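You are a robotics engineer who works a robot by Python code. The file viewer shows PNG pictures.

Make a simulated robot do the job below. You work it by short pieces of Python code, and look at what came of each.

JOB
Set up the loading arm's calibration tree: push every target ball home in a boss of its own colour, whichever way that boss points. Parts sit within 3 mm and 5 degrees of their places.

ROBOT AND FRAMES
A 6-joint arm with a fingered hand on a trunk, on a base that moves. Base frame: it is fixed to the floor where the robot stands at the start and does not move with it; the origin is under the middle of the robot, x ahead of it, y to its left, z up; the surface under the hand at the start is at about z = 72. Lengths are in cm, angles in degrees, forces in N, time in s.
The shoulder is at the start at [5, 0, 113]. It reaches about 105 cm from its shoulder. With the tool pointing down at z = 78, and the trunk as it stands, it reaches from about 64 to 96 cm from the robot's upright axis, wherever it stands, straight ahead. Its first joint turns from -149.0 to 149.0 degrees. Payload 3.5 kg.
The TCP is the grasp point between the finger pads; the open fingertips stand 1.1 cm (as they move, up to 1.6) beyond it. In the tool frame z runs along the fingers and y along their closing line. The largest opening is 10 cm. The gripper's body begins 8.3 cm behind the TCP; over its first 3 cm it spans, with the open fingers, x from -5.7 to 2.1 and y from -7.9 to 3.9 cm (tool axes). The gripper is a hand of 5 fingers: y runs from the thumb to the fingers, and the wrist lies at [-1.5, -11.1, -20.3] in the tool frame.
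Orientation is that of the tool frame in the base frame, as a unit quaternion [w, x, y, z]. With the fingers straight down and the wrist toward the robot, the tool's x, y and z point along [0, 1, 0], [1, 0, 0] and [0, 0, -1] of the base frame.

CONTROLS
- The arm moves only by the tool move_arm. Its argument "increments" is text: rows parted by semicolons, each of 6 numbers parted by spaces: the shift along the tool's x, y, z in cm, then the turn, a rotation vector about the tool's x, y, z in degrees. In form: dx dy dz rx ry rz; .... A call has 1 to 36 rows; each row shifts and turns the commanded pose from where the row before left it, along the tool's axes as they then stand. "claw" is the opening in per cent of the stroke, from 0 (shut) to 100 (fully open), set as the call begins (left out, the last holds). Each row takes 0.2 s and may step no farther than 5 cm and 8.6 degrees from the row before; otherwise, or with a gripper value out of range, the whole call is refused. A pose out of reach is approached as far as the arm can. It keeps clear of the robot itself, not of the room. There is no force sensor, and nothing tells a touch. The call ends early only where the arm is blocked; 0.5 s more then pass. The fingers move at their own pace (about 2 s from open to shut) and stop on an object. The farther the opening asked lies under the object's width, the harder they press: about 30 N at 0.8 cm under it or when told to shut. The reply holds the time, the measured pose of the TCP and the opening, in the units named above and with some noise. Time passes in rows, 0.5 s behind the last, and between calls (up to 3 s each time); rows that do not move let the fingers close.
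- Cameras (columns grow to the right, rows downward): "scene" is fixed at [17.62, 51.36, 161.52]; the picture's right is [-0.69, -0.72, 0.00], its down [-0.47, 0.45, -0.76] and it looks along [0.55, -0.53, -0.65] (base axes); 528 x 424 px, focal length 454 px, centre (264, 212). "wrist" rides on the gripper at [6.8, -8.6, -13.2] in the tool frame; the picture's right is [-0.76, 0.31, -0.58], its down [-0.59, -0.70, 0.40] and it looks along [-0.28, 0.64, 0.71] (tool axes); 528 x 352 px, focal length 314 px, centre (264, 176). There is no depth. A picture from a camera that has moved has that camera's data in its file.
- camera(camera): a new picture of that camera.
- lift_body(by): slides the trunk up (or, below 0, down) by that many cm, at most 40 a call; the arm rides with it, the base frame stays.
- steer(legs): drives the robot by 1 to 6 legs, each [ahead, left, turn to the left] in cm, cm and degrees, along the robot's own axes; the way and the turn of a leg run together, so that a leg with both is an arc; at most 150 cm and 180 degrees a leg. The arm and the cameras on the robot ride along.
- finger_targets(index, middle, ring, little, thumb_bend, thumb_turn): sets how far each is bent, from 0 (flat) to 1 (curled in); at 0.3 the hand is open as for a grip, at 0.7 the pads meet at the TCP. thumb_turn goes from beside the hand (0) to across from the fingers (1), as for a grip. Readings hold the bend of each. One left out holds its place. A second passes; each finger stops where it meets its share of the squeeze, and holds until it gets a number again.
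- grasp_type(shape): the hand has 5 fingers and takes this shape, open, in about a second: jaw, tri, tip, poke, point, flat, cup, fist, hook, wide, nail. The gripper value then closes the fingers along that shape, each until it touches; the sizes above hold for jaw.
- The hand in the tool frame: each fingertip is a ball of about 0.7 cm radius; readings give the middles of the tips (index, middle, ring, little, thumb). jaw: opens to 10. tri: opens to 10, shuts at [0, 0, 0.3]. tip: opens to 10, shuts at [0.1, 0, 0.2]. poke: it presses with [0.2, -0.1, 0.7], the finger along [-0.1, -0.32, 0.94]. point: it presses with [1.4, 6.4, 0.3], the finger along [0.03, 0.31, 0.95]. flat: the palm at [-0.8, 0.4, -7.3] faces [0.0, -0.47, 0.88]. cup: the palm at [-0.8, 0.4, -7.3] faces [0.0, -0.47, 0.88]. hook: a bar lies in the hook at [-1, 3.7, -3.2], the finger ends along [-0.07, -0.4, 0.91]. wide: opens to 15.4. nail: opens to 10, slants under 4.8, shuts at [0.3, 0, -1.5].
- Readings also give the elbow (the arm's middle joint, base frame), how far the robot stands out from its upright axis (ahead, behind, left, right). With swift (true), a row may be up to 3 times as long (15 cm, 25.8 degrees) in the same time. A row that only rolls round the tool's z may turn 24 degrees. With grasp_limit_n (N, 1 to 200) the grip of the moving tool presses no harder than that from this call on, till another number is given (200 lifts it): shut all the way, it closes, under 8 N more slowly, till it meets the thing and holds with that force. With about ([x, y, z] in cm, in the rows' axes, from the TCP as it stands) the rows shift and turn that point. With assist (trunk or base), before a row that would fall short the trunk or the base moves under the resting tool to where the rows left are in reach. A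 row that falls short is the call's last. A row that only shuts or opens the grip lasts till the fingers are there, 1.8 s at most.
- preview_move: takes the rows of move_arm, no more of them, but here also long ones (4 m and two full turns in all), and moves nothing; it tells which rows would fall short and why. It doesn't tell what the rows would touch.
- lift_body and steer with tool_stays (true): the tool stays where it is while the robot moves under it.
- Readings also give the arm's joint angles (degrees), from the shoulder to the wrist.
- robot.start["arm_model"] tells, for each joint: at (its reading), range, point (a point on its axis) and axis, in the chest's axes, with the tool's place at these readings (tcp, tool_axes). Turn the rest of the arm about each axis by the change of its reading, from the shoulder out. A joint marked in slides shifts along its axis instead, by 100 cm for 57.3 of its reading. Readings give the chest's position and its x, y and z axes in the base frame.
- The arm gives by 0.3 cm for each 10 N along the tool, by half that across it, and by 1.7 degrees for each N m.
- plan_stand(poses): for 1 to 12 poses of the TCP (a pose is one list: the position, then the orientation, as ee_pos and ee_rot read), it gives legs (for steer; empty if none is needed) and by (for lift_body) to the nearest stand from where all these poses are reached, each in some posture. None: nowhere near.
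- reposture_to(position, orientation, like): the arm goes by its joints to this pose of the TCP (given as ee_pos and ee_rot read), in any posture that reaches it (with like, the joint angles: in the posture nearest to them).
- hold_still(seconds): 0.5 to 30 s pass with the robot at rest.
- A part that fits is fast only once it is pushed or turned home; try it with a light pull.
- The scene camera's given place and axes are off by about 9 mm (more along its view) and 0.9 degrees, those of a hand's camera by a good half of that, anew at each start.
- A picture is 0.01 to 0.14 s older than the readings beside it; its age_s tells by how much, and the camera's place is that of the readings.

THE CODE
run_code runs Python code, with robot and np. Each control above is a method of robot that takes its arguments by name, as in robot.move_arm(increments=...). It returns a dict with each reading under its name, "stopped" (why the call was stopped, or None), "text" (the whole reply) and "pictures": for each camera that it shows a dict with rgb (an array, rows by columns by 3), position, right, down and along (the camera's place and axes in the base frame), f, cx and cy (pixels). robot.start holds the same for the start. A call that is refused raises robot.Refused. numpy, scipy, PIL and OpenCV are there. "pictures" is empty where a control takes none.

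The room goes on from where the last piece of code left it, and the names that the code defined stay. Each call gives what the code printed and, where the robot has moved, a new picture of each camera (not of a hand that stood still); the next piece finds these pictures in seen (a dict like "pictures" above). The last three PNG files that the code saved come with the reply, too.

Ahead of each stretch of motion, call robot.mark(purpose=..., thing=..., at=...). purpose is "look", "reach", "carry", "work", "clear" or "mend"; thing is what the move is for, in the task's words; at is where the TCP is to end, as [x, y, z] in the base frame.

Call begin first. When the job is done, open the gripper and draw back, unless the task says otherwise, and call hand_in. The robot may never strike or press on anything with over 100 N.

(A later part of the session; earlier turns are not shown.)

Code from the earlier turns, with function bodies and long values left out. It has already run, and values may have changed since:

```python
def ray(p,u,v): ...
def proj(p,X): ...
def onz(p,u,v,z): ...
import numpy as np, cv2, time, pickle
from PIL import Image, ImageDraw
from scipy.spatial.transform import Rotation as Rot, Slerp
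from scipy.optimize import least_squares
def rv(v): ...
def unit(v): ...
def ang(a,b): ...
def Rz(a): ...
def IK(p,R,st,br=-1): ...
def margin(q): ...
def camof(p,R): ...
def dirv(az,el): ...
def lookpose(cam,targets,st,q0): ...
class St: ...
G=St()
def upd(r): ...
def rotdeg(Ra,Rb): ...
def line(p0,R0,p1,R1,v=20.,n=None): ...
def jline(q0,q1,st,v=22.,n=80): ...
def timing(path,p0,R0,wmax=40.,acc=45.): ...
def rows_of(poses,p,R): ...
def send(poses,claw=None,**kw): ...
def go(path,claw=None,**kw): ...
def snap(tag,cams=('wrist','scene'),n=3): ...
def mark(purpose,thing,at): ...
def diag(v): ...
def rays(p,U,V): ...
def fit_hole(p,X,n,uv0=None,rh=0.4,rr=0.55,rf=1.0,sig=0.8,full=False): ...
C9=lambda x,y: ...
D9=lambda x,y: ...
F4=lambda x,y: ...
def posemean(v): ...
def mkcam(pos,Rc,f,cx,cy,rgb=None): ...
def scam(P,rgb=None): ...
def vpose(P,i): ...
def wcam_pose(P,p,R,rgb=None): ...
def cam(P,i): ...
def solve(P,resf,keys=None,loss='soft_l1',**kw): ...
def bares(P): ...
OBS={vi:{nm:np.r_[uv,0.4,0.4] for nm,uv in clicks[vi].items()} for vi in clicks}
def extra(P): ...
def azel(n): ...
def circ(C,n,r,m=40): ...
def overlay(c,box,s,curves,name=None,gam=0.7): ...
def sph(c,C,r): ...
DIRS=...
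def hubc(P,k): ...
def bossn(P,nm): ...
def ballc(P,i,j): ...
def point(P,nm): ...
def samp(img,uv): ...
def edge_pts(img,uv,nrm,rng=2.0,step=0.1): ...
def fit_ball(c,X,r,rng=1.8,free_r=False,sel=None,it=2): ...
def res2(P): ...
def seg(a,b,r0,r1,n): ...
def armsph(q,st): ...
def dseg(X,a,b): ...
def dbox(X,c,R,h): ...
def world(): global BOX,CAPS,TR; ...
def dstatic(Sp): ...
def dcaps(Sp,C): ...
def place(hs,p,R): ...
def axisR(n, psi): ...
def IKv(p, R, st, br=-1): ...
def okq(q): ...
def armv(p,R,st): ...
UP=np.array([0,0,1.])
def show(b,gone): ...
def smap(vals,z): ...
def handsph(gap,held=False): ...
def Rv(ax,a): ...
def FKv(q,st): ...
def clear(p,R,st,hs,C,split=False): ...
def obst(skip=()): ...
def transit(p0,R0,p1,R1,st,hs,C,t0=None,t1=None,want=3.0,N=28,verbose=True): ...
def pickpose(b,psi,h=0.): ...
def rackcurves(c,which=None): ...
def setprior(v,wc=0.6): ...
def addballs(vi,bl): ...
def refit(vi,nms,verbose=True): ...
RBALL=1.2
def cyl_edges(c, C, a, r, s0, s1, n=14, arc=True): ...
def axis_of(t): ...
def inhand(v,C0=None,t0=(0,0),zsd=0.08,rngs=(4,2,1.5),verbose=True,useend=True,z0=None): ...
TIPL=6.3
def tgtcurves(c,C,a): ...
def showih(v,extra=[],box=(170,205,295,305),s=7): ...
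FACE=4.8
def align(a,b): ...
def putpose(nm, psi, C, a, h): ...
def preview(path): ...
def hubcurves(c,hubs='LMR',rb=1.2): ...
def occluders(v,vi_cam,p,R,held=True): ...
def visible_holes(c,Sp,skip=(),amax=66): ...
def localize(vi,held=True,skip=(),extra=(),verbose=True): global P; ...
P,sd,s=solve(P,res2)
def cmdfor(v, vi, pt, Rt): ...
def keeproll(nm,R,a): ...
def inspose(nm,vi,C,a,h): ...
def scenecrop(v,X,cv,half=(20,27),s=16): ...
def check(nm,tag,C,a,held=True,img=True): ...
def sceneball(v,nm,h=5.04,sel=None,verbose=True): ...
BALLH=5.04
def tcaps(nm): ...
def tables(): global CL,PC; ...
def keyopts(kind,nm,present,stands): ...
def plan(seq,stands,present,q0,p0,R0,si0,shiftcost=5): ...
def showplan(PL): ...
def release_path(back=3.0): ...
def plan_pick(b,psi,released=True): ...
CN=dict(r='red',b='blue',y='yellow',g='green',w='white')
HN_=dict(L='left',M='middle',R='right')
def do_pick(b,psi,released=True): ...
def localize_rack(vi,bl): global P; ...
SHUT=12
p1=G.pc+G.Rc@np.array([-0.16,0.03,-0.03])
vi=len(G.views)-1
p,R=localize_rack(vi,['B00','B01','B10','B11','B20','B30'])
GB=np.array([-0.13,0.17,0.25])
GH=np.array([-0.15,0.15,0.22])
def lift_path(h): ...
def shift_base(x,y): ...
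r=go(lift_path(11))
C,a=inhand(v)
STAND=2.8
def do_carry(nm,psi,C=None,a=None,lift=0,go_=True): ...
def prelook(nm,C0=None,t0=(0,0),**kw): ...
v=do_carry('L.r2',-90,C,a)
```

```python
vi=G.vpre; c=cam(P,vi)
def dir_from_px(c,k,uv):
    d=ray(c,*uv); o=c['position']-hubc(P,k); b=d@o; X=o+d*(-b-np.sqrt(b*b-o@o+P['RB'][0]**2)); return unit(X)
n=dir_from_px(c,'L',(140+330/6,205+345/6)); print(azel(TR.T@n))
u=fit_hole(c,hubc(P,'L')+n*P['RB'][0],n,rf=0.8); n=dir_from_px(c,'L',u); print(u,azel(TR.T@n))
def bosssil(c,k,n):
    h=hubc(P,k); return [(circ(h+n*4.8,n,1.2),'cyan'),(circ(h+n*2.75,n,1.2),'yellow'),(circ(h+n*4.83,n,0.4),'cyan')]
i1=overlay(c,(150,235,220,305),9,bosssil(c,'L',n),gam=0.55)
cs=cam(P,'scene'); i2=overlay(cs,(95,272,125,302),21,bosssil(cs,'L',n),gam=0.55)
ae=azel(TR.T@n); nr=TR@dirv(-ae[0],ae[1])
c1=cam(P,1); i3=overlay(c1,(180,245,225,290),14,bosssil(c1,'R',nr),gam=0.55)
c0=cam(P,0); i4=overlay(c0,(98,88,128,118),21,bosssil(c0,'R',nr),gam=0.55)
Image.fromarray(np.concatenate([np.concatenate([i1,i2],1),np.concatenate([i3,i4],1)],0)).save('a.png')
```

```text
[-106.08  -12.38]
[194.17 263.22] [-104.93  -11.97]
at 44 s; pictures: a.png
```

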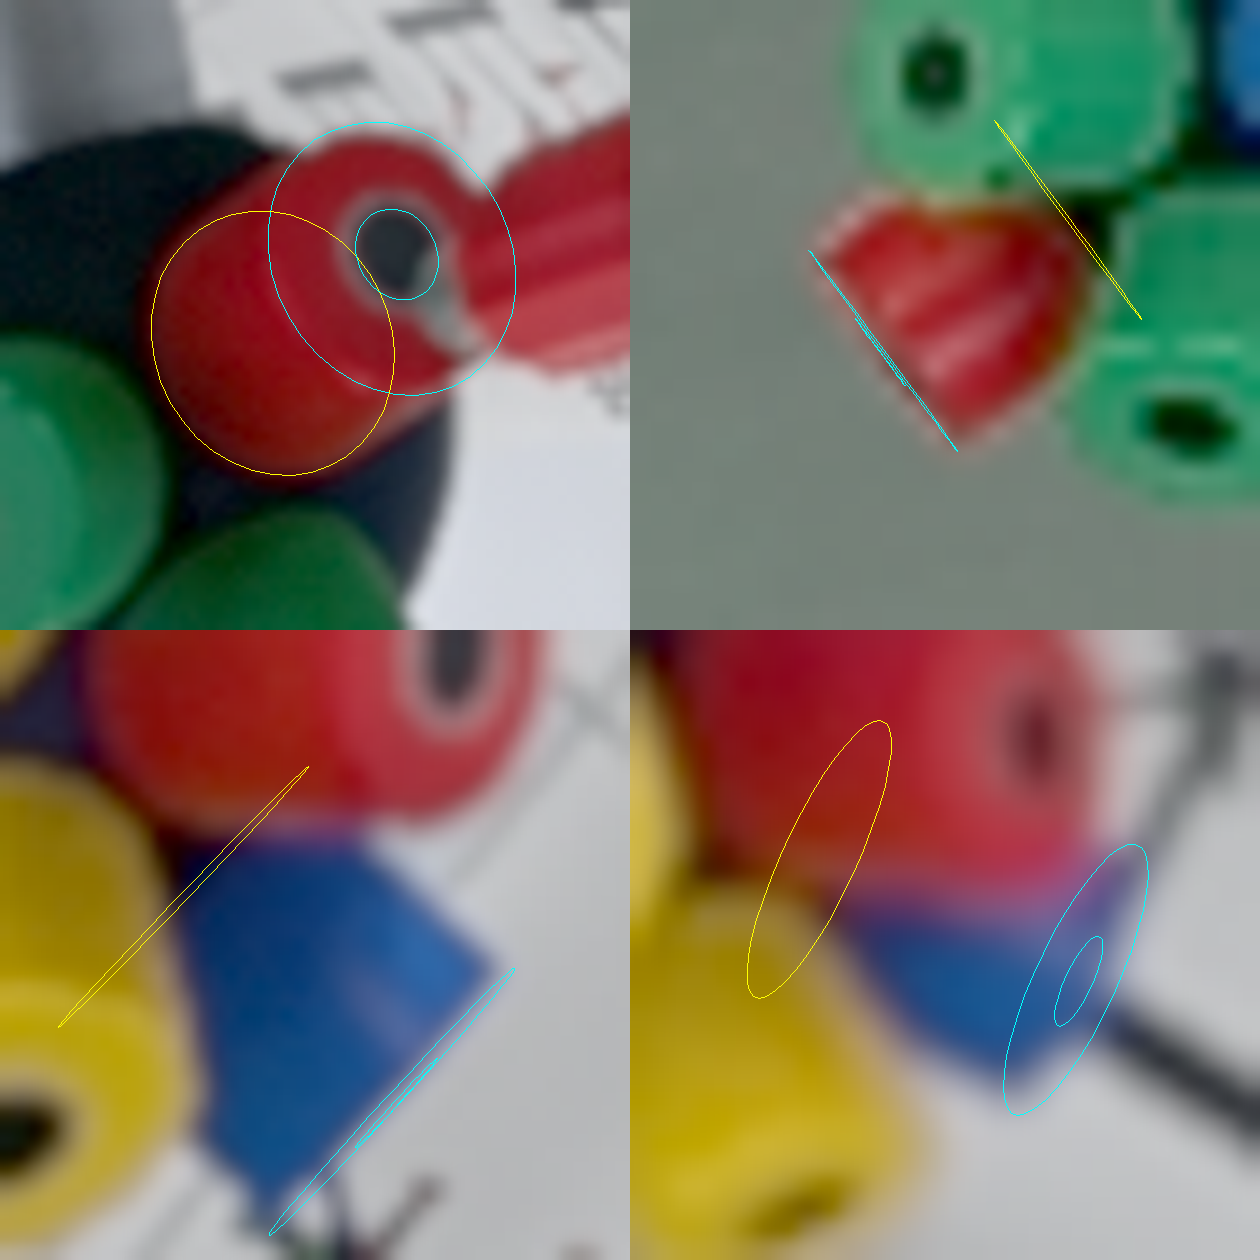

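```python
DIRS['L.r2']=(-105,-12); DIRS['R.b2']=(105,-12); P.pop('side'); OBS[1].pop('R.b2'); OBS['scene'].pop('L.r2'); world(); tables()
C,a=G.ih; p,R=vpose(P,G.vpre)
for h in(2.3,-1.9):
    p1,R1=inspose('L.r2',G.vpre,C,a,h); print(IK(p1,R1,G.stand))
p1,R1=inspose('L.r2',G.vpre,C,a,2.3)
path=line(G.pc,G.Rc,p1,R1,v=10)
print(clear(np.array([x[0] for x in path]),np.array([x[1] for x in path]),G.stand,handsph(2,True),obst()).min(), preview(path))
```

```text
[-27.95  76.91  20.75 -76.46 -92.23 -29.99]
[-25.47  77.16  19.44 -77.03 -89.94 -30.79]
1.2798594051080392 (5, 'would fall short: row 4 (row 4: joint 3 at its end (1 is at the shoulder); short by 0.7 cm and 3.0 degrees; no clear posture reaches the last pose from here; it does with the base 10.0 cm ahead and 0.0 to the left; it does with the tool turned by [21.0, 4.0, 21.0] degrees about the base axes; with assist the robot looks for a place from which the rows are in reach)')
at 44 s; pictures: scene, wrist
```

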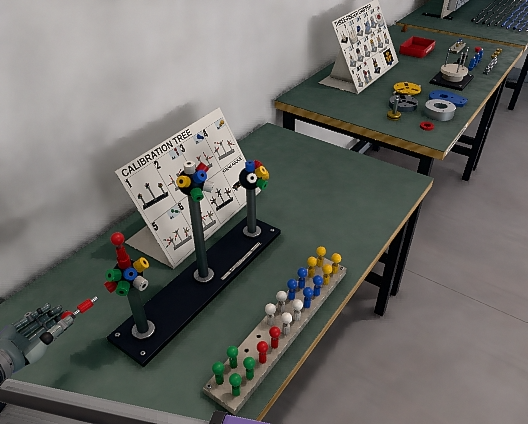

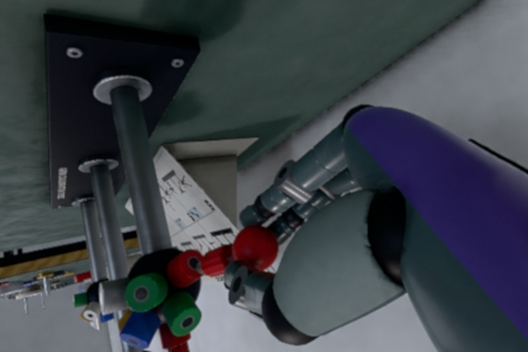

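```python
for sx,sy in[(1,24.3),(5,28),(6,30),(7,30),(5,32),(7,32)]:
    s_=np.array([sx,sy,112.95,0.1])
    best=min((IK(*putpose('L.r2',psi,C,a,2.3),s_)[2],psi) for psi in range(-130,-40,5))
    print(sx,sy,best,IK(p1,R1,s_).round(1),IK(*pickpose('B20',-40,8),s_).round(1),53.3-s_[:2]@TR[:2,0])
```

```text
1 24.3 (np.float64(19.736613975956217), -55) [-27.9  76.9  20.7 -76.5 -92.2 -30. ] [ 24.3  84.1   1.4  36.7 -75.9 -81. ] 48.015262572951535
5 28 (np.float64(16.866469457898553), -55) [-26.9  76.   17.8 -76.7 -91.  -29.4] [ 30.3  83.9   0.3  37.1 -79.3 -86. ] 43.42359002927776
6 30 (np.float64(15.887812473302507), -60) [-25.9  75.7  16.8 -76.9 -90.  -29.3] [ 32.9  83.9   0.5  37.2 -80.9 -88.1] 42.08542245002393
7 30 (np.float64(15.402266376662734), -60) [-26.2  75.5  16.3 -76.8 -90.3 -29. ] [ 33.6  83.8  -0.   37.2 -81.2 -88.7] 41.1012073234871
5 32 (np.float64(15.908284934579024), -60) [-24.2  75.7  16.8 -77.3 -88.4 -29.7] [ 34.2  84.1   1.6  37.2 -81.9 -89. ] 42.71568512384375
7 32 (np.float64(14.924368776181195), -60) [-24.8  75.4  15.8 -77.2 -88.9 -29.2] [ 35.5  83.9   0.6  37.2 -82.5 -90.2] 40.74725487077009
at 44 s; pictures: none, as the robot has not moved
```

```python
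mark('mend','red target ball: base nearer, the boss points farther back than first measured',p1)
r=robot.steer(legs=[[3.7,7.0,0]],tool_stays=True); upd(r); print(r['stopped'],r['clock'],G.st,G.pm,G.pc,G.q)
G.stand=G.st.copy(); G.stand[2]=112.95
v=snap('stay'); p,R=posemean(v); print(p-G.pc,np.degrees(Rot.from_matrix(R@G.Rc.T).as_rotvec()))
v['prior']=(p,R); v['sd']=np.array([.07,.07,.07,.1,.1,.1]); vi=len(G.views)-1
p,R=localize(vi)
G.pc,G.Rc=p,R
Rt=keeproll('L.r2',R,a); n=bossn(P,'L.r2'); p1=hubc(P,'L')+n*(FACE+2.5)-Rt@(C+a*TIPL)
print(IK(p1,Rt,G.stand))
mark('carry','red target ball to the left-facing red boss of the left hub',p1)
r=go(line(G.pc,G.Rc,p1,Rt,v=10))
v=snap('pre L.r2'); setprior(v); G.vpre=len(G.views)-1; diag(v); prelook('L.r2',C,a[:2]/a[2])
```

```text
None 46.8 [  4.78  31.28 113.06   0.08] [81.67 41.51 92.18] [81.51 41.47 91.95] [-25.5  79.2  13.4 -69.9 -79.6 -32.6]
[ 0.16 -0.04  0.18] [ 0.15 -0.07  0.  ]
   L.g1 res [0.02 0.02] rms 3.4 con 71 ang 49 
   L.g2 res [-0.02  0.  ] rms 2.7 con 62 ang 24 
   true-cmd (tool) [-0.19  0.07  0.07] [-0.13  0.12  0.09] holes 2
[-24.71  75.83  17.22 -77.16 -88.96 -29.52]
rows 5 t 48.0 pos [84.11 40.79 89.94] err(tool) [-0.04  0.16  0.04] rot [-0.02 -0.22  0.12] gap 1.49 q [-24.8  75.9  17.2 -77.3 -88.9 -29.5]  
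cam-derived vs cmd [-0.11  0.01  0.02] [-0.19 -0.15  0.05] | read vs cmd [ 0.14 -0.07 -0.07] [-0.15 -0.07  0.19]
   L.g1 res [-0.   -0.18] rms 3.0 con 68 ang 57 
   L.g2 res [-0.01  0.15] rms 3.2 con 42 ang 36 
   true-cmd (tool) [-0.03 -0.02 -0.01] [ 0.03 -0.08  0.09] holes 2
in hand C [-0.21  0.09  0.16] tilt deg [ 1.36 -0.19] tip [-0.06  0.07  6.46] med 0.10 n 25/35
   tips [[0.63, 1.52, 0.4], [-1.15, 1.48, 0.37], [-0.05, -1.75, 0.29]] tip-hole (tool) [-0.13  0.01 -2.51] axis off 0.6
at 48 s; pictures: scene, wrist, a.png
```

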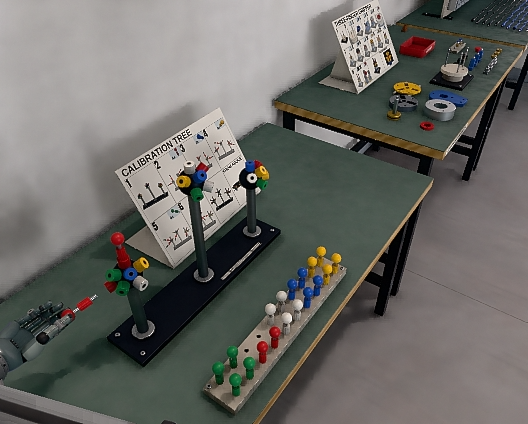

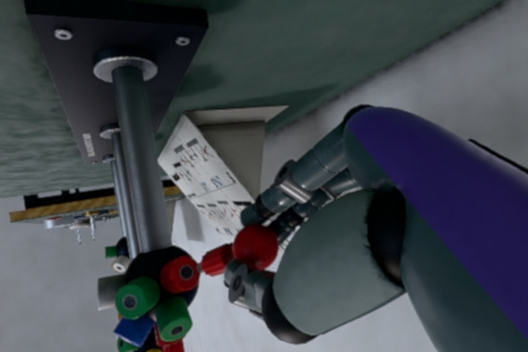

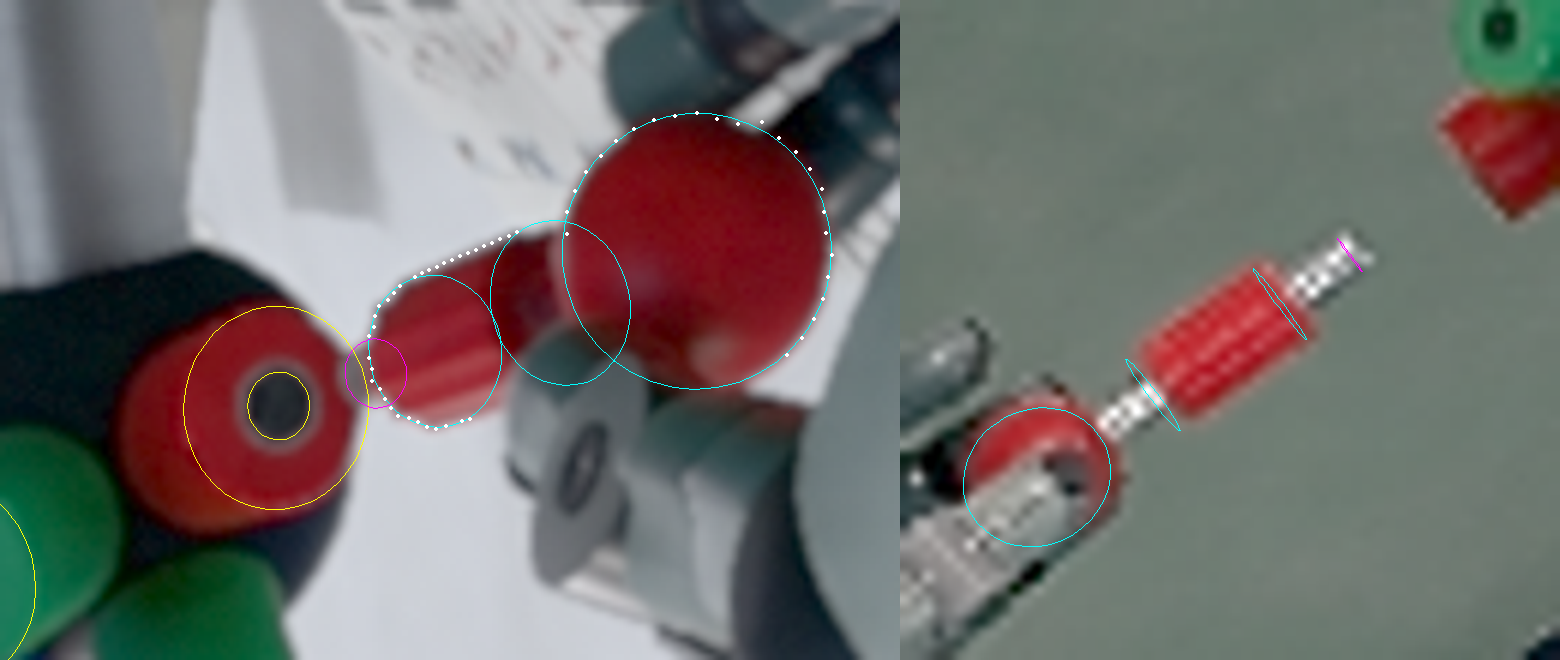

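```python
def feed_path(nm,h1):
    C,a=G.ih; pa,Ra=inspose(nm,G.vpre,C,a,0.7); pb,Rb=inspose(nm,G.vpre,C,a,h1)
    return line(G.pc,G.Rc,pa,Ra,v=6)+line(pa,Ra,pb,Rb,v=3),pb,Rb
HPUSH=BALLH-0.55-TIPL; HPULL=BALLH+0.15-TIPL
nm='L.r2'; localize(G.vpre,extra=[nm])
path,pb,Rb=feed_path(nm,-0.75)
mark('work','push the red target ball home',inspose(nm,G.vpre,*G.ih,BALLH-TIPL)[0])
r=go(path)
v,h=check(nm,'in',*G.ih)
```

```text
L.g1 res [-0.03 -0.14] rms 3.0 con 68 ang 57 
   L.g2 res [-0.01  0.21] rms 3.2 con 42 ang 36 
   L.r2 res [ 0.03 -0.08] rms 4.4 con 67 ang 25 
   true-cmd (tool) [-0.03 -0.02  0.01] [ 0.03 -0.08  0.09] holes 3
rows 5 t 49.4 pos [83.51 37.72 90.72] err(tool) [ 0.08 -0.1  -0.  ] rot [-0.04 -0.19  0.07] gap 1.49 q [-22.6  76.2  16.1 -77.1 -86.6 -30.2]  
   true-cmd (tool) [ 0.    0.01 -0.02] [-0.03 -0.08  0.03] holes 2 tips [[0.63, 1.52, 0.4], [-1.15, 1.48, 0.37], [-0.05, -1.75, 0.29]]
in hand C [-0.18  0.04  0.11] tilt deg [ 20.9  -26.67] tip [ 1.8  -2.48  5.54] med 0.11 n 26/11
   ball rel. face (tool) [-0.07  0.   -5.62] on axis: height 5.54 miss 0.04
at 49 s; pictures: scene, wrist, a.png
```

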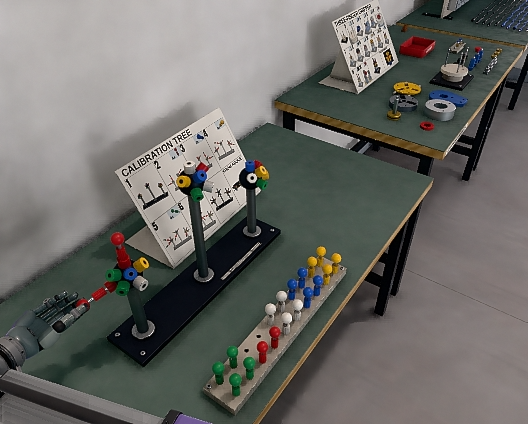

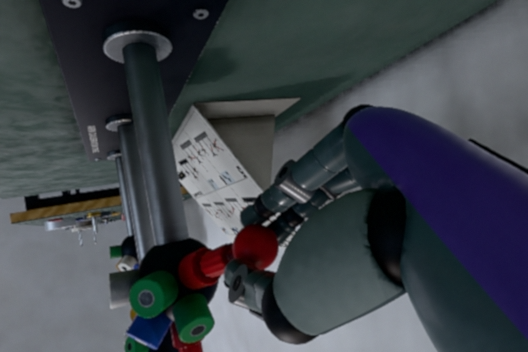

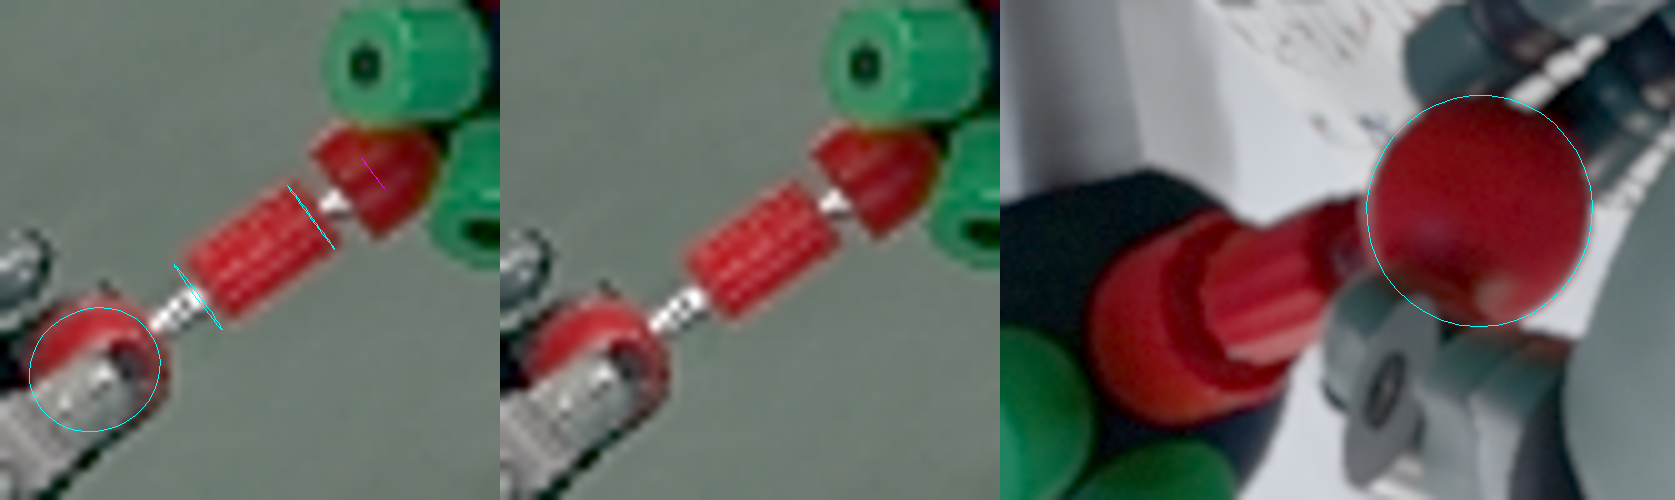

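```python
def ballfit(v,C0,nm,p,R):
    # ball only: slide along the boss axis, seen by the wrist camera
    c=wcam_pose(P,np.zeros(3),np.eye(3),v['wrist']['rgb']); best=None
    th=v['tips'][4]; occ=[(np.array([0.03,th[1],0.3]),0.98),(np.array([0.05,th[1]-0.6,-1.0]),1.1),(np.array([0,th[1]-1.2,-2.3]),1.15),(np.array([-0.15,-3.0,-6.3]),1.85)]
    n=R.T@bossn(P,nm); F=R.T@(hubc(P,nm[0])-p)+n*FACE
    def pts(X):
        uv=proj(c,sph(c,X,RBALL))[:-1]; nn=unit(uv-proj(c,X)); D=unit(rays(c,uv[:,0],uv[:,1])); ok=np.ones(len(uv),bool)
        for Y,r in occ: ok&=np.linalg.norm(np.cross(D,Y-c['position']),axis=1)>r
        return uv,nn,ok
    hs=np.arange(4.4,7,0.05); sc=[]
    for h in hs:
        uv,nn,ok=pts(F+n*h); g=np.linalg.norm(samp(v['wrist']['rgb'][180:330,170:340].astype(float),uv+nn*1.2-[170,180])-samp(v['wrist']['rgb'][180:330,170:340].astype(float),uv-nn*1.2-[170,180]),axis=1)
        sc.append(np.sqrt(g[ok]).sum()/max(ok.sum(),15))
    X=F+n*hs[np.argmax(sc)]; e1=unit(np.cross(n,X-c['position'])); x=np.array([hs[np.argmax(sc)],0])
    for rng in(2.5,1.5):
        uv,nn,ok=pts(F+n*x[0]+e1*x[1]); e,g=edge_pts(c['rgb'],uv,nn,rng); ok&=g>5; w=np.sqrt(np.minimum(g,25)/25)
        s=least_squares(lambda x:(((pts(F+n*x[0]+e1*x[1])[0]-e)*nn).sum(1)*w)[ok],x,loss='cauchy',f_scale=0.35); x=s.x
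    return x,F+n*x[0]+e1*x[1],np.median(np.abs(s.fun)),ok.sum()
def check(nm,tag,*_):
    v=snap(tag+' '+nm); setprior(v,0.3); vi=len(G.views)-1; v['loaded']=True
    v['sd']=np.array([.12,.12,.2,.25,.25,.25]); p,R=localize(vi,skip=[nm],verbose=False); nh=len(OBS[vi]); OBS.pop(vi)
    vp=G.views[G.vpre]; pp,Rp=vpose(P,G.vpre); defl=v['Rc'].T@((p-v['pc'])-(pp-vp['pc']))
    x,C2,m,k=ballfit(v,None,nm,p,R); P.pop(('v',vi))
    print('   give(tool)',defl,'holes',nh,'| ball over face %.2f side %.2f (med %.2f n %d) in hand'%(x[0],x[1],m,k),C2,'tips',G.tips[[0,1,4]].tolist())
    n=bossn(P,nm); c=wcam_pose(P,p,R,v['wrist']['rgb']); F=hubc(P,nm[0])+n*FACE
    i1=np.array(scenecrop(v,F+n*2,tgtcurves(scam(P),F+n*BALLH,-n)[:1],half=(25,25),s=10))
    i2=np.array(overlay(c,(160,205,295,305),5,tgtcurves(c,p+R@C2,-n)[:1]+[(circ(F,n,1.2),'yellow')],gam=0.55))
    Image.fromarray(np.concatenate([i1,i2],1)).save('a.png')
    return v,x[0]
def press_poses(nm):
    pb,Rb=inspose(nm,G.vpre,*G.ih,HPUSH); pc,_=inspose(nm,G.vpre,*G.ih,HPULL)
    return pb,pc,Rb
pb,pc_,Rb=press_poses(nm)
r=send(timing(line(G.pc,G.Rc,pb,Rb,v=3),G.pc,G.Rc)+[(pb,Rb)]*2+[((pb+pc_)/2,Rb),(pc_,Rb)])
v,h=check(nm,'pull')
```

```text
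rows 7 t 51.3 pos [83.64 37.24 90.55] err(tool) [0.16 0.2  0.06] rot [-0.04 -0.19  0.07] gap 1.47 q [-22.3  76.3  16.1 -77.2 -86.4 -30.3]  
   give(tool) [0.04 0.06 0.05] holes 2 | ball over face 5.11 side 0.03 (med 0.14 n 24) in hand [-0.23  0.05  0.19] tips [[0.63, 1.52, 0.4], [-1.15, 1.48, 0.37], [-0.05, -1.75, 0.29]]
at 51 s; pictures: scene, wrist, a.png
```

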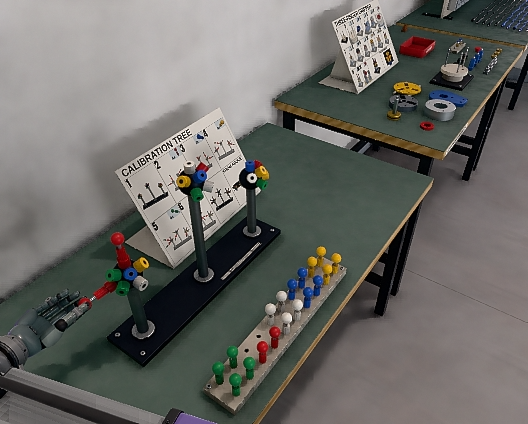

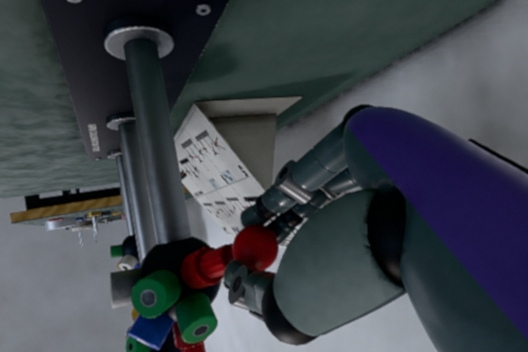

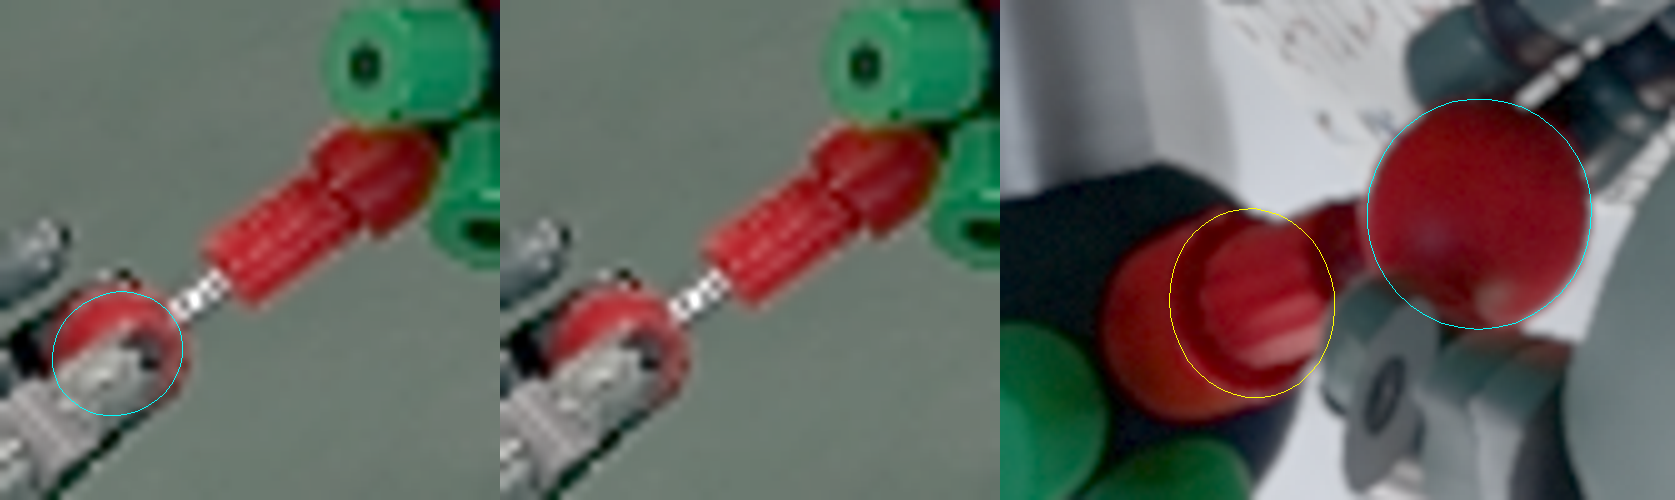

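```python
HPULL=BALLH+0.42-TIPL
pb,pc_,Rb=press_poses(nm)
r=send([(pc_,Rb)])
v,h=check(nm,'pull')
```

```text
rows 1 t 52.1 pos [83.61 37.43 90.78] err(tool) [-0.   -0.01  0.19] rot [-0.04 -0.19  0.07] gap 1.38 q [-22.4  76.3  16.1 -77.2 -86.6 -30.2]  
   give(tool) [0.04 0.01 0.25] holes 2 | ball over face 5.10 side 0.01 (med 0.21 n 26) in hand [-0.23  0.08  0.28] tips [[0.63, 1.52, 0.4], [-1.15, 1.48, 0.37], [-0.05, -1.75, 0.29]]
at 52 s; pictures: scene, wrist, a.png
```

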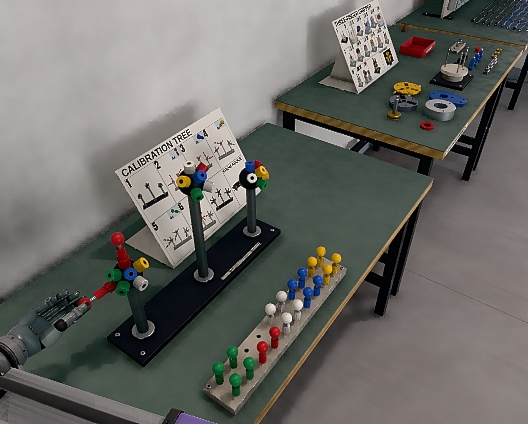

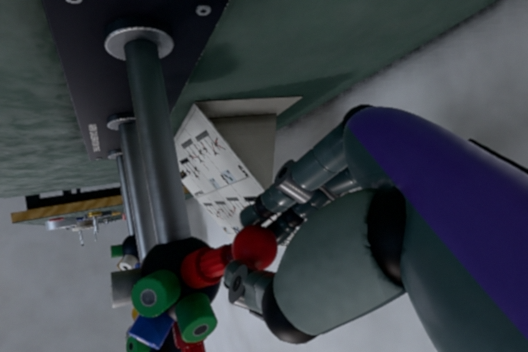

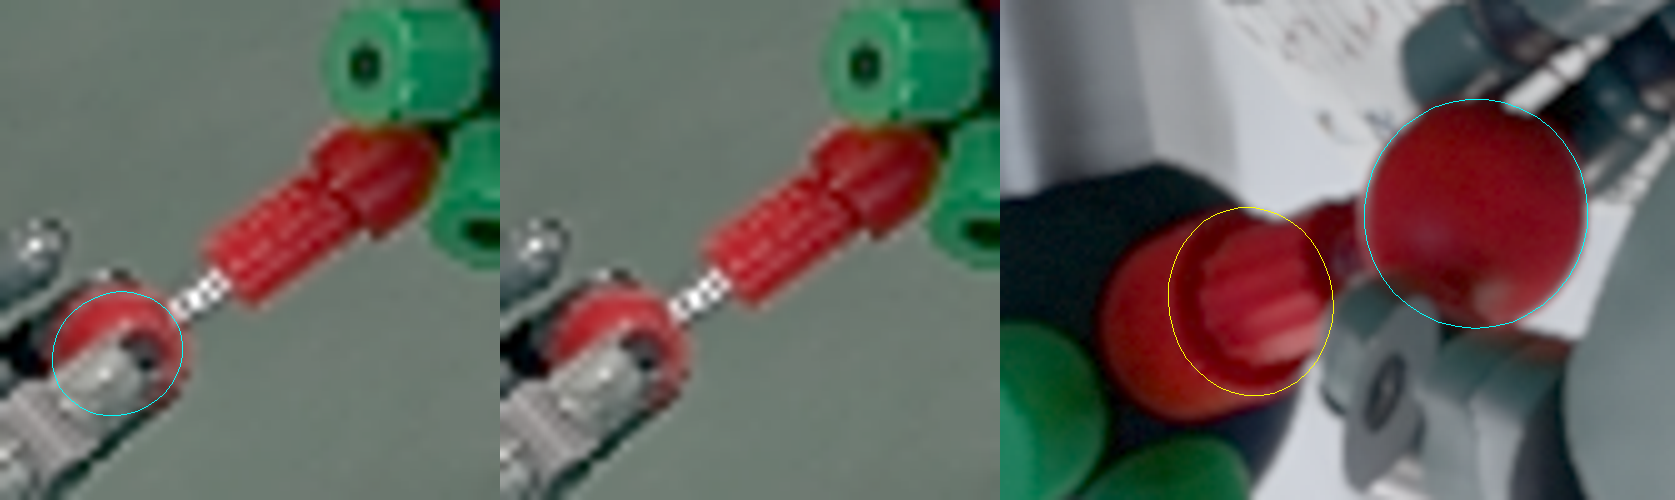

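```python
def finish(nm):
    G.present.add(nm); G.done.append((G.held,nm)); G.held=None
finish('L.r2')
def mkstands():
    s=np.array([G.stand]+[[x,y,113,0] for x in(-3,1,5,9,13,17) for y in(-48,-42,-36,-30,-22,-12,0,12,22)],float)
    return s[s[:,:2]@TR[:2,0]<53.3-39]
stands=mkstands()
rest=list(zip(['B81','B80','B91','B90','B11','B10','B01','B00','B41','B40','B51','B50'],['R.y2','R.y1','L.y','M.y','R.g','M.g','L.g2','L.g1','L.w','M.w1','R.w','M.w2']))
for bo in (['R.b2','R.b1','M.b','L.b'],['R.b1','R.b2','M.b','L.b']):
  for bb in (['B61','B60','B71','B70'],['B71','B70','B61','B60']):
    SEQ=[('B20','R.r'),('B30','M.r')]+list(zip(bb,bo))+rest
    c_,PL=plan(SEQ,stands,G.present,G.q,G.pc,G.Rc,0);print(c_); showplan(PL[:14])
showplan(PL[14:])
```

```text
137.97782129883447
B20 [ 5. 31.] -35 cl 1.1 -> R.r   [ 17. -48.] 10 [ -1.  87.  10.  74. -66. -40.] cl 3.7 21.5
B30 [ 17. -48.] -50 cl 1.0 -> M.r   [ 17. -48.] 20 [-24.  96.   6.  52. -34.  -4.] cl 3.7 16.8
B61 [ 17. -48.] -40 cl 0.6 -> R.b2  [ 17. -48.] 50 [  1.  69.  17. 101. -83. -13.] cl 3.7 6.6
B60 [  1. -12.] -40 cl 0.7 -> R.b1  [  1. -12.] -30 [  8. 101.  18.  27. -76. -48.] cl 3.7 18.0
B71 [  1. -12.] -50 cl 1.1 -> M.b   [  1. -12.] -50 [ -4. 101.   3.  54. -42. -91.] cl 3.7 19.5
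B70 [  1. -12.] -50 cl 1.0 -> L.b   [  1. -12.] -80 [-33.  95.   7.   5. -40. -70.] cl 3.7 16.5
B81 [  1. -12.] -50 cl 1.1 -> R.y2  [  1. -12.] 0 [ 26.  67.  17. 125. -81. -76.] cl 3.7 5.3
138.35077086466626
B20 [ 5. 31.] -35 cl 1.1 -> R.r   [ 17. -48.] 10 [ -1.  87.  10.  74. -66. -40.] cl 3.7 21.5
B30 [ 17. -48.] -50 cl 1.0 -> M.r   [ 17. -48.] 10 [-23.  95.   6.  65. -36. -24.] cl 3.7 15.1
B71 [ 17. -48.] -45 cl 0.6 -> R.b2  [ 17. -48.] 50 [  1.  69.  17. 101. -83. -13.] cl 3.7 6.6
B70 [  1. -12.] -35 cl 0.7 -> R.b1  [  1. -12.] -30 [  8. 101.  18.  27. -76. -48.] cl 3.7 18.0
B61 [  1. -12.] -40 cl 0.6 -> M.b   [  1. -12.] -40 [ -6. 100.   2.  54. -35. -83.] cl 3.7 20.0
B60 [  1. -12.] -40 cl 0.8 -> L.b   [  1. -12.] -80 [-33.  95.   7.   5. -40. -70.] cl 3.7 16.5
B81 [  1. -12.] -50 cl 1.1 -> R.y2  [  1. -12.] 0 [ 26.  67.  17. 125. -81. -76.] cl 3.7 5.3
139.31149806966386
B20 [ 5. 31.] -35 cl 1.1 -> R.r   [  5. -36.] 10 [  8.  88.  17.  75. -75. -42.] cl 3.7 21.5
B30 [  5. -36.] -50 cl 1.0 -> M.r   [  5. -36.] 10 [ -9.  94.  11.  72. -48. -32.] cl 3.7 15.1
B61 [  5. -36.] -40 cl 0.6 -> R.b1  [  5. -36.] -30 [-11. 102.  16.  18. -70. -31.] cl 3.7 17.9
B60 [  5. -36.] -40 cl 0.7 -> R.b2  [ 17. -48.] 50 [  1.  69.  17. 101. -83. -13.] cl 3.7 6.6
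B71 [ 17. -48.] -50 cl 1.1 -> M.b   [  1. -12.] -50 [ -4. 101.   3.  54. -42. -91.] cl 3.7 19.5
B70 [  1. -12.] -50 cl 1.0 -> L.b   [  1. -12.] -80 [-33.  95.   7.   5. -40. -70.] cl 3.7 16.5
B81 [  1. -12.] -50 cl 1.1 -> R.y2  [  1. -12.] 0 [ 26.  67.  17. 125. -81. -76.] cl 3.7 5.3
139.6289956704831
B20 [ 5. 31.] -35 cl 1.1 -> R.r   [  5. -36.] 10 [  8.  88.  17.  75. -75. -42.] cl 3.7 21.5
B30 [  5. -36.] -50 cl 1.0 -> M.r   [  5. -36.] 0 [ -8.  93.  11.  79. -53. -45.] cl 3.7 13.4
B71 [  5. -36.] -40 cl 0.6 -> R.b1  [  5. -36.] -40 [-10. 102.  17.  24. -73. -42.] cl 3.7 18.2
B70 [  5. -36.] -40 cl 0.7 -> R.b2  [ 17. -42.] 80 [  6.  73.  17.  81. -88.  17.] cl 3.7 12.2
B61 [ 17. -42.] 45 cl 1.1 -> M.b   [ 17. -42.] 40 [-57.  97.   6. -76. -72. 108.] cl 3.7 21.4
B60 [ 17. -42.] 35 cl 1.6 -> L.b   [  1. -12.] 0 [-43.  86.   7. -86. -45.  79.] cl 3.5 19.0
B81 [  1. -12.] -45 cl 0.9 -> R.y2  [  1. -12.] 10 [ 26.  68.  16. 123. -75. -67.] cl 3.5 6.5
B80 [  1. -12.] -50 cl 1.0 -> R.y1  [  1. -12.] -30 [  21.   86.    8.   85.  -61. -103.] cl 3.5 17.6
B91 [  1. -12.] -50 cl 1.2 -> L.y   [  1. -12.] -40 [  -8.   82.    7.   98.  -54. -109.] cl 3.2 8.4
B90 [  1. -12.] -45 cl 13.5 -> M.y   [  1. -12.] -80 [-31. 104.  15. -31. -75. -44.] cl 3.7 18.0
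B11 [  1. -12.] -45 cl 0.6 -> R.g   [  1. -12.] -80 [ 20.  67.   7. 109. -74. 157.] cl 3.7 11.2
B10 [  1. -12.] -35 cl 1.1 -> M.g   [  1. -12.] -110 [-30.  81.   2. -75. -29. -62.] cl 2.8 18.6
B01 [  1. -12.] -70 cl 1.9 -> L.g2  [  1. -12.] -100 [-52.  82.  17. -64. -69. -45.] cl 3.5 17.4
B00 [  1. -12.] -60 cl 13.1 -> L.g1  [ 1. 12.] -100 [-27.  97.  17. -22. -86. -53.] cl 3.7 15.8
B41 [ 1. 12.] -50 cl 1.1 -> L.w   [ 1. 12.] -80 [  3.  62.   1. 121. -61. 145.] cl 3.5 6.6
B40 [ 1. 12.] -50 cl 1.0 -> M.w1  [ 1. 12.] -30 [ 10. 110.  18.  28. -85. -47.] cl 3.6 15.6
B51 [ 1. 12.] -50 cl 1.2 -> R.w   [ 1. 12.] -80 [  19.   94.    7.   30.  -51. -121.] cl 3.3 13.0
B50 [ 1. 12.] -75 cl 9.0 -> M.w2  [ 1. 12.] -50 [  26.   67.   14.  139. -102. -136.] cl 3.7 5.0
at 52 s; pictures: none, as the robot has not moved
```

```python
cs=cam(P,'scene'); print('neighbour table leg',onz(cs,468,180,0),'own leg',onz(cs,378,313,0))
# bring the commanded frame onto the true pose seen at the last look
def resync(gain=0.7):
    v=G.views[G.vpre]; p,R=vpose(P,G.vpre); d=(p-v['pc'])*gain; w=Rot.from_matrix(R@v['Rc'].T).as_rotvec()*gain*0.5
    G.pc=G.pc+d; G.Rc=rv(w)@G.Rc
resync()
def griplook(v):
    C,a=inhand(v,C0=GB,rngs=(5,3,1.5)); showih(v,s=6).save('a.png')
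    t=v['tips']; ok=1.0<t[0][1]<2.1 and 1.0<t[1][1]<2.1 and -2.1<t[4][1]<-1.1; print('grip ok' if ok else 'GRIP BAD'); return ok
v=do_pick('B20',-35); griplook(v)
```

```text
neighbour table leg [  94.21 -196.33    0.  ] own leg [ 73.92 -72.22   0.  ]
transit len 44 (direct 39) rot 108 (direct 103) clear [2.2 2.9 3.  3.5 3.4 3.4 3.2 3.1 4.  3.7 3.  3.2 3.3 2.3] min 1.8 margin [113.7  37.9   2.2  87.2  26.3  83.9] bend max -69
pick B20 q [ 33.3  75.    1.7  38.5 -71.1 -90. ] clear at rack 1.07
rows 1 t 53.5 pos [83.61 37.62 90.62] err(tool) [ 0.11  0.07 -0.03] rot [-0.05 -0.16  0.04] gap 3.74 q [-22.6  76.2  16.1 -77.1 -86.6 -30.2]  
rows 20 t 57.8 pos [57.54 13.32 79.5 ] err(tool) [ 0.15 -0.07 -0.01] rot [-0.04 -0.11  0.12] gap 3.73 q [ 33.3  75.1   1.6  38.6 -71.1 -89.9]  
rows 1 t 59.2 pos [57.55 13.32 79.52] err(tool) [ 0.15 -0.07 -0.03] rot [-0.04 -0.11  0.12] gap 1.74 q [ 33.3  75.1   1.6  38.6 -71.1 -89.9]  
tips [[0.58, 1.85, 0.45], [-1.2, 1.7, 0.37], [0.03, -1.3, 0.12]]
in hand C [-0.14  0.36  0.24] tilt deg [ 0.33 -2.36] tip [-0.11  0.1   6.53] med 0.09 n 24/38
grip ok
at 59 s; pictures: scene, wrist, a.png
```

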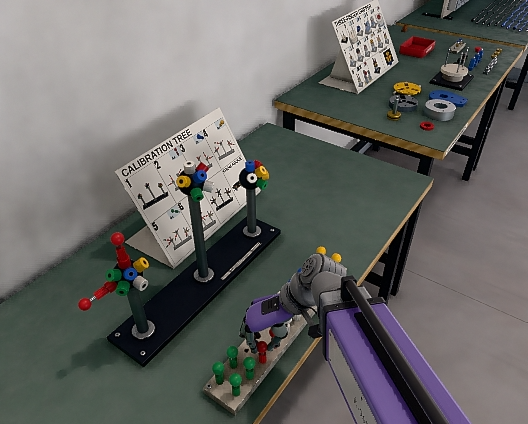

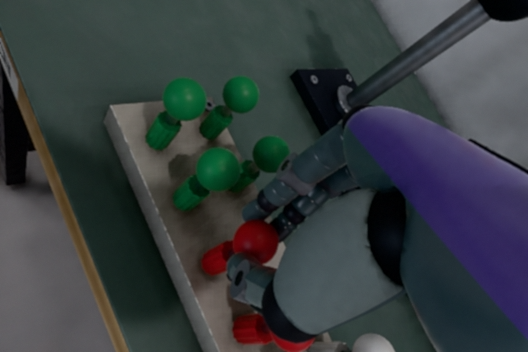

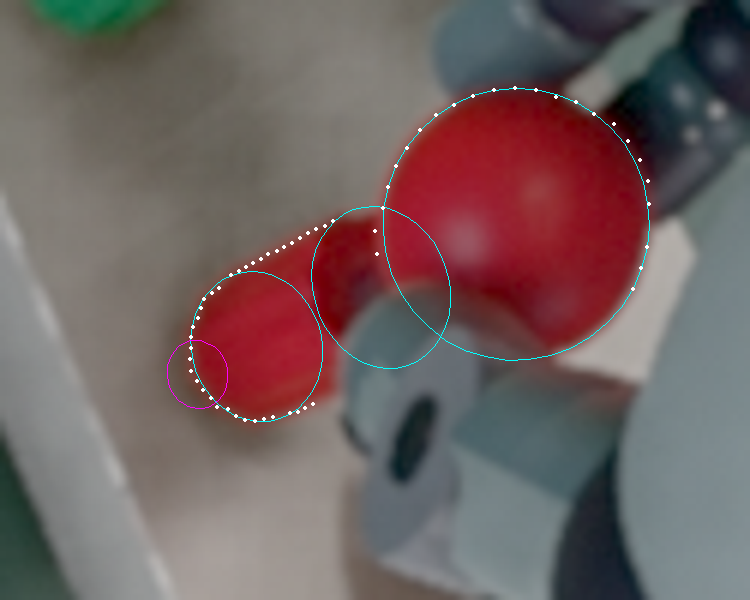

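```python
mark('carry','red target ball to the red boss of the right hub',putpose('R.r',10,GH,np.array([0,0,1.]),2.8)[0])
r=go(lift_path(12))
v=shift_base(16,-47)
C,a=inhand(v)
v=do_carry('R.r',10,C,a); prelook('R.r',C,a[:2]/a[2])
```

```text
rows 7 t 61.8 pos [57.79 13.05 91.41] err(tool) [-0.21 -0.09  0.08] rot [ 0.11 -0.04  0.12] gap 1.6 q [ 33.3  88.6   0.7  36.6 -81.8 -81.5]  
ride clearance 4.4
None t 66.2 chest [ 15.38 -48.58 113.13  -0.63] odo [15.2, -48.83, -0.6] pos [ 68.21 -67.23  91.4 ] q [ 33.3  88.6   0.8  36.6 -81.8 -81.5]
predicted [ 68.07 -67.25  91.49] rot diff [-0.04 -0.11 -0.13]
cam-derived vs cmd [ 0.01 -0.04  0.  ] [ 0.05  0.1  -0.11] | read vs cmd [ 0.06  0.03 -0.05] [-0.04 -0.11 -0.03]
in hand C [-0.15  0.21  0.25] tilt deg [-0.02  1.34] tip [-0.15  0.36  6.55] med 0.10 n 27/36
transit len 50 (direct 50) rot 52 (direct 52) clear [12.7 13.3 14.2 15.2 16.4 17.6 18.8 20.  18.3 14.3 10.6  7.4  4.4  2.3] min 1.9 margin [113.7  48.7   1.3  90.7  33.2  90.5] bend max -66
q at standoff [ -2.7  86.9  10.9  73.3 -65.9 -39.5] home [ -5.9  84.4  10.8  74.3 -62.2 -41.2]
rows 14 t 70.0 pos [ 92.31 -24.68 101.9 ] err(tool) [0.08 0.25 0.01] rot [ 0.26 -0.23 -0.13] gap 1.76 q [ -2.7  87.2  10.9  73.  -65.9 -39.5]  
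   M.r res [-0.05 -0.11] rms 3.9 con 61 ang 27 
   R.b1 res [0.04 0.06] rms 3.1 con 103 ang 58 
   R.y1 res [0.03 0.07] rms 4.4 con 231 ang 39 
   R.y2 res [-0.01  0.  ] rms 4.5 con 182 ang 48 
   true-cmd (tool) [0.01 0.17 0.09] [ 0.11 -0.18  0.01] holes 4
in hand C [-0.17  0.23  0.22] tilt deg [-0.19  1.01] tip [-0.19  0.34  6.52] med 0.18 n 24/31
   tips [[0.63, 1.54, 0.32], [-1.05, 1.57, 0.29], [0.03, -1.57, 0.35]] tip-hole (tool) [-0.05  0.07 -2.74] axis off 0.6
at 70 s; pictures: scene, wrist, a.png
```

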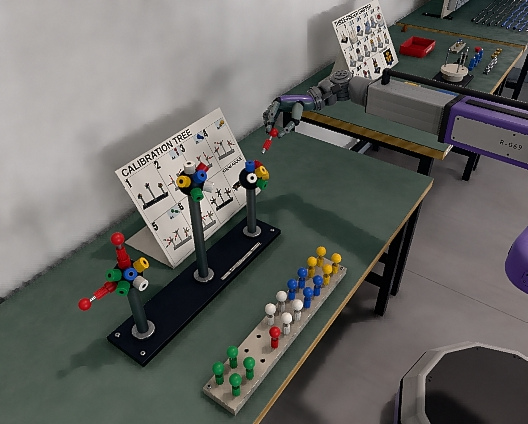

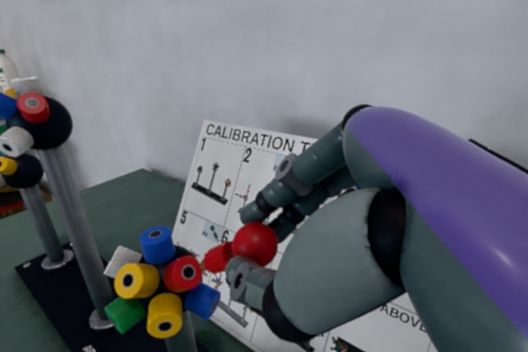

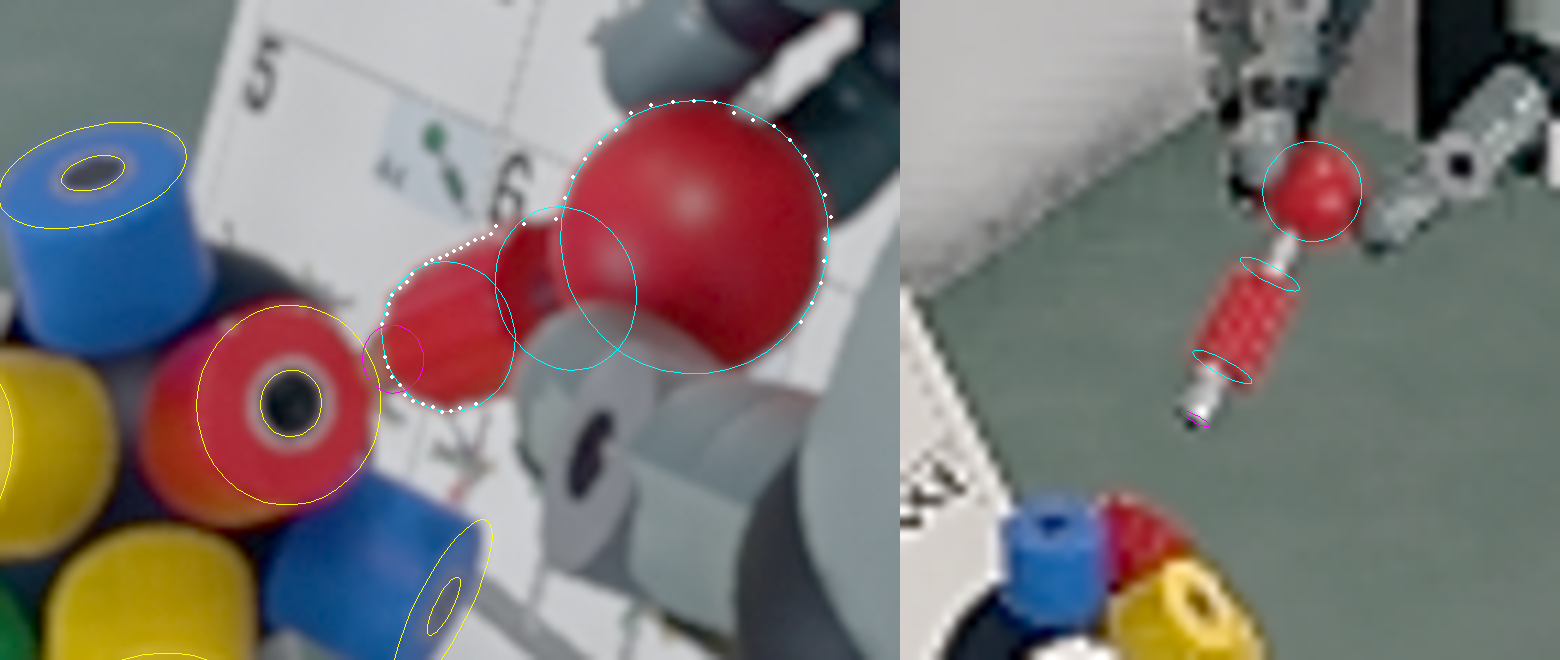

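```python
def do_insert(nm):
    C,a=G.ih; pa,Ra=inspose(nm,G.vpre,C,a,0.9); pb,pc_,Rb=press_poses(nm)
    assert np.linalg.norm(np.cross(pa-G.pc,G.Rc[:,2]))<0.9
    poses=timing(line(G.pc,G.Rc,pa,Ra,v=6)+line(pa,Ra,pb,Rb,v=3),G.pc,G.Rc)+[(pb,Rb)]+[((pb+pc_)/2,Rb),(pc_,Rb)]
    mark('work','push the '+CN[nm[2]]+' target ball home and try it',inspose(nm,G.vpre,C,a,BALLH-TIPL)[0])
    r=send(poses); return check(nm,'pull')
v,h=do_insert('R.r')
```

```text
rows 10 t 72.2 pos [ 91.62 -21.76  99.36] err(tool) [0.01 0.23 0.36] rot [ 0.17 -0.12  0.03] gap 1.77 q [ -5.2  84.8  10.6  74.7 -62.9 -41.2]  
   give(tool) [ 0.05 -0.03  0.33] holes 4 | ball over face 5.11 side 0.03 (med 0.40 n 23) in hand [-0.2   0.28  0.25] tips [[0.47, 1.68, 0.26], [-1.05, 1.57, 0.29], [0.06, -1.47, 0.14]]
at 72 s; pictures: scene, wrist, a.png
```

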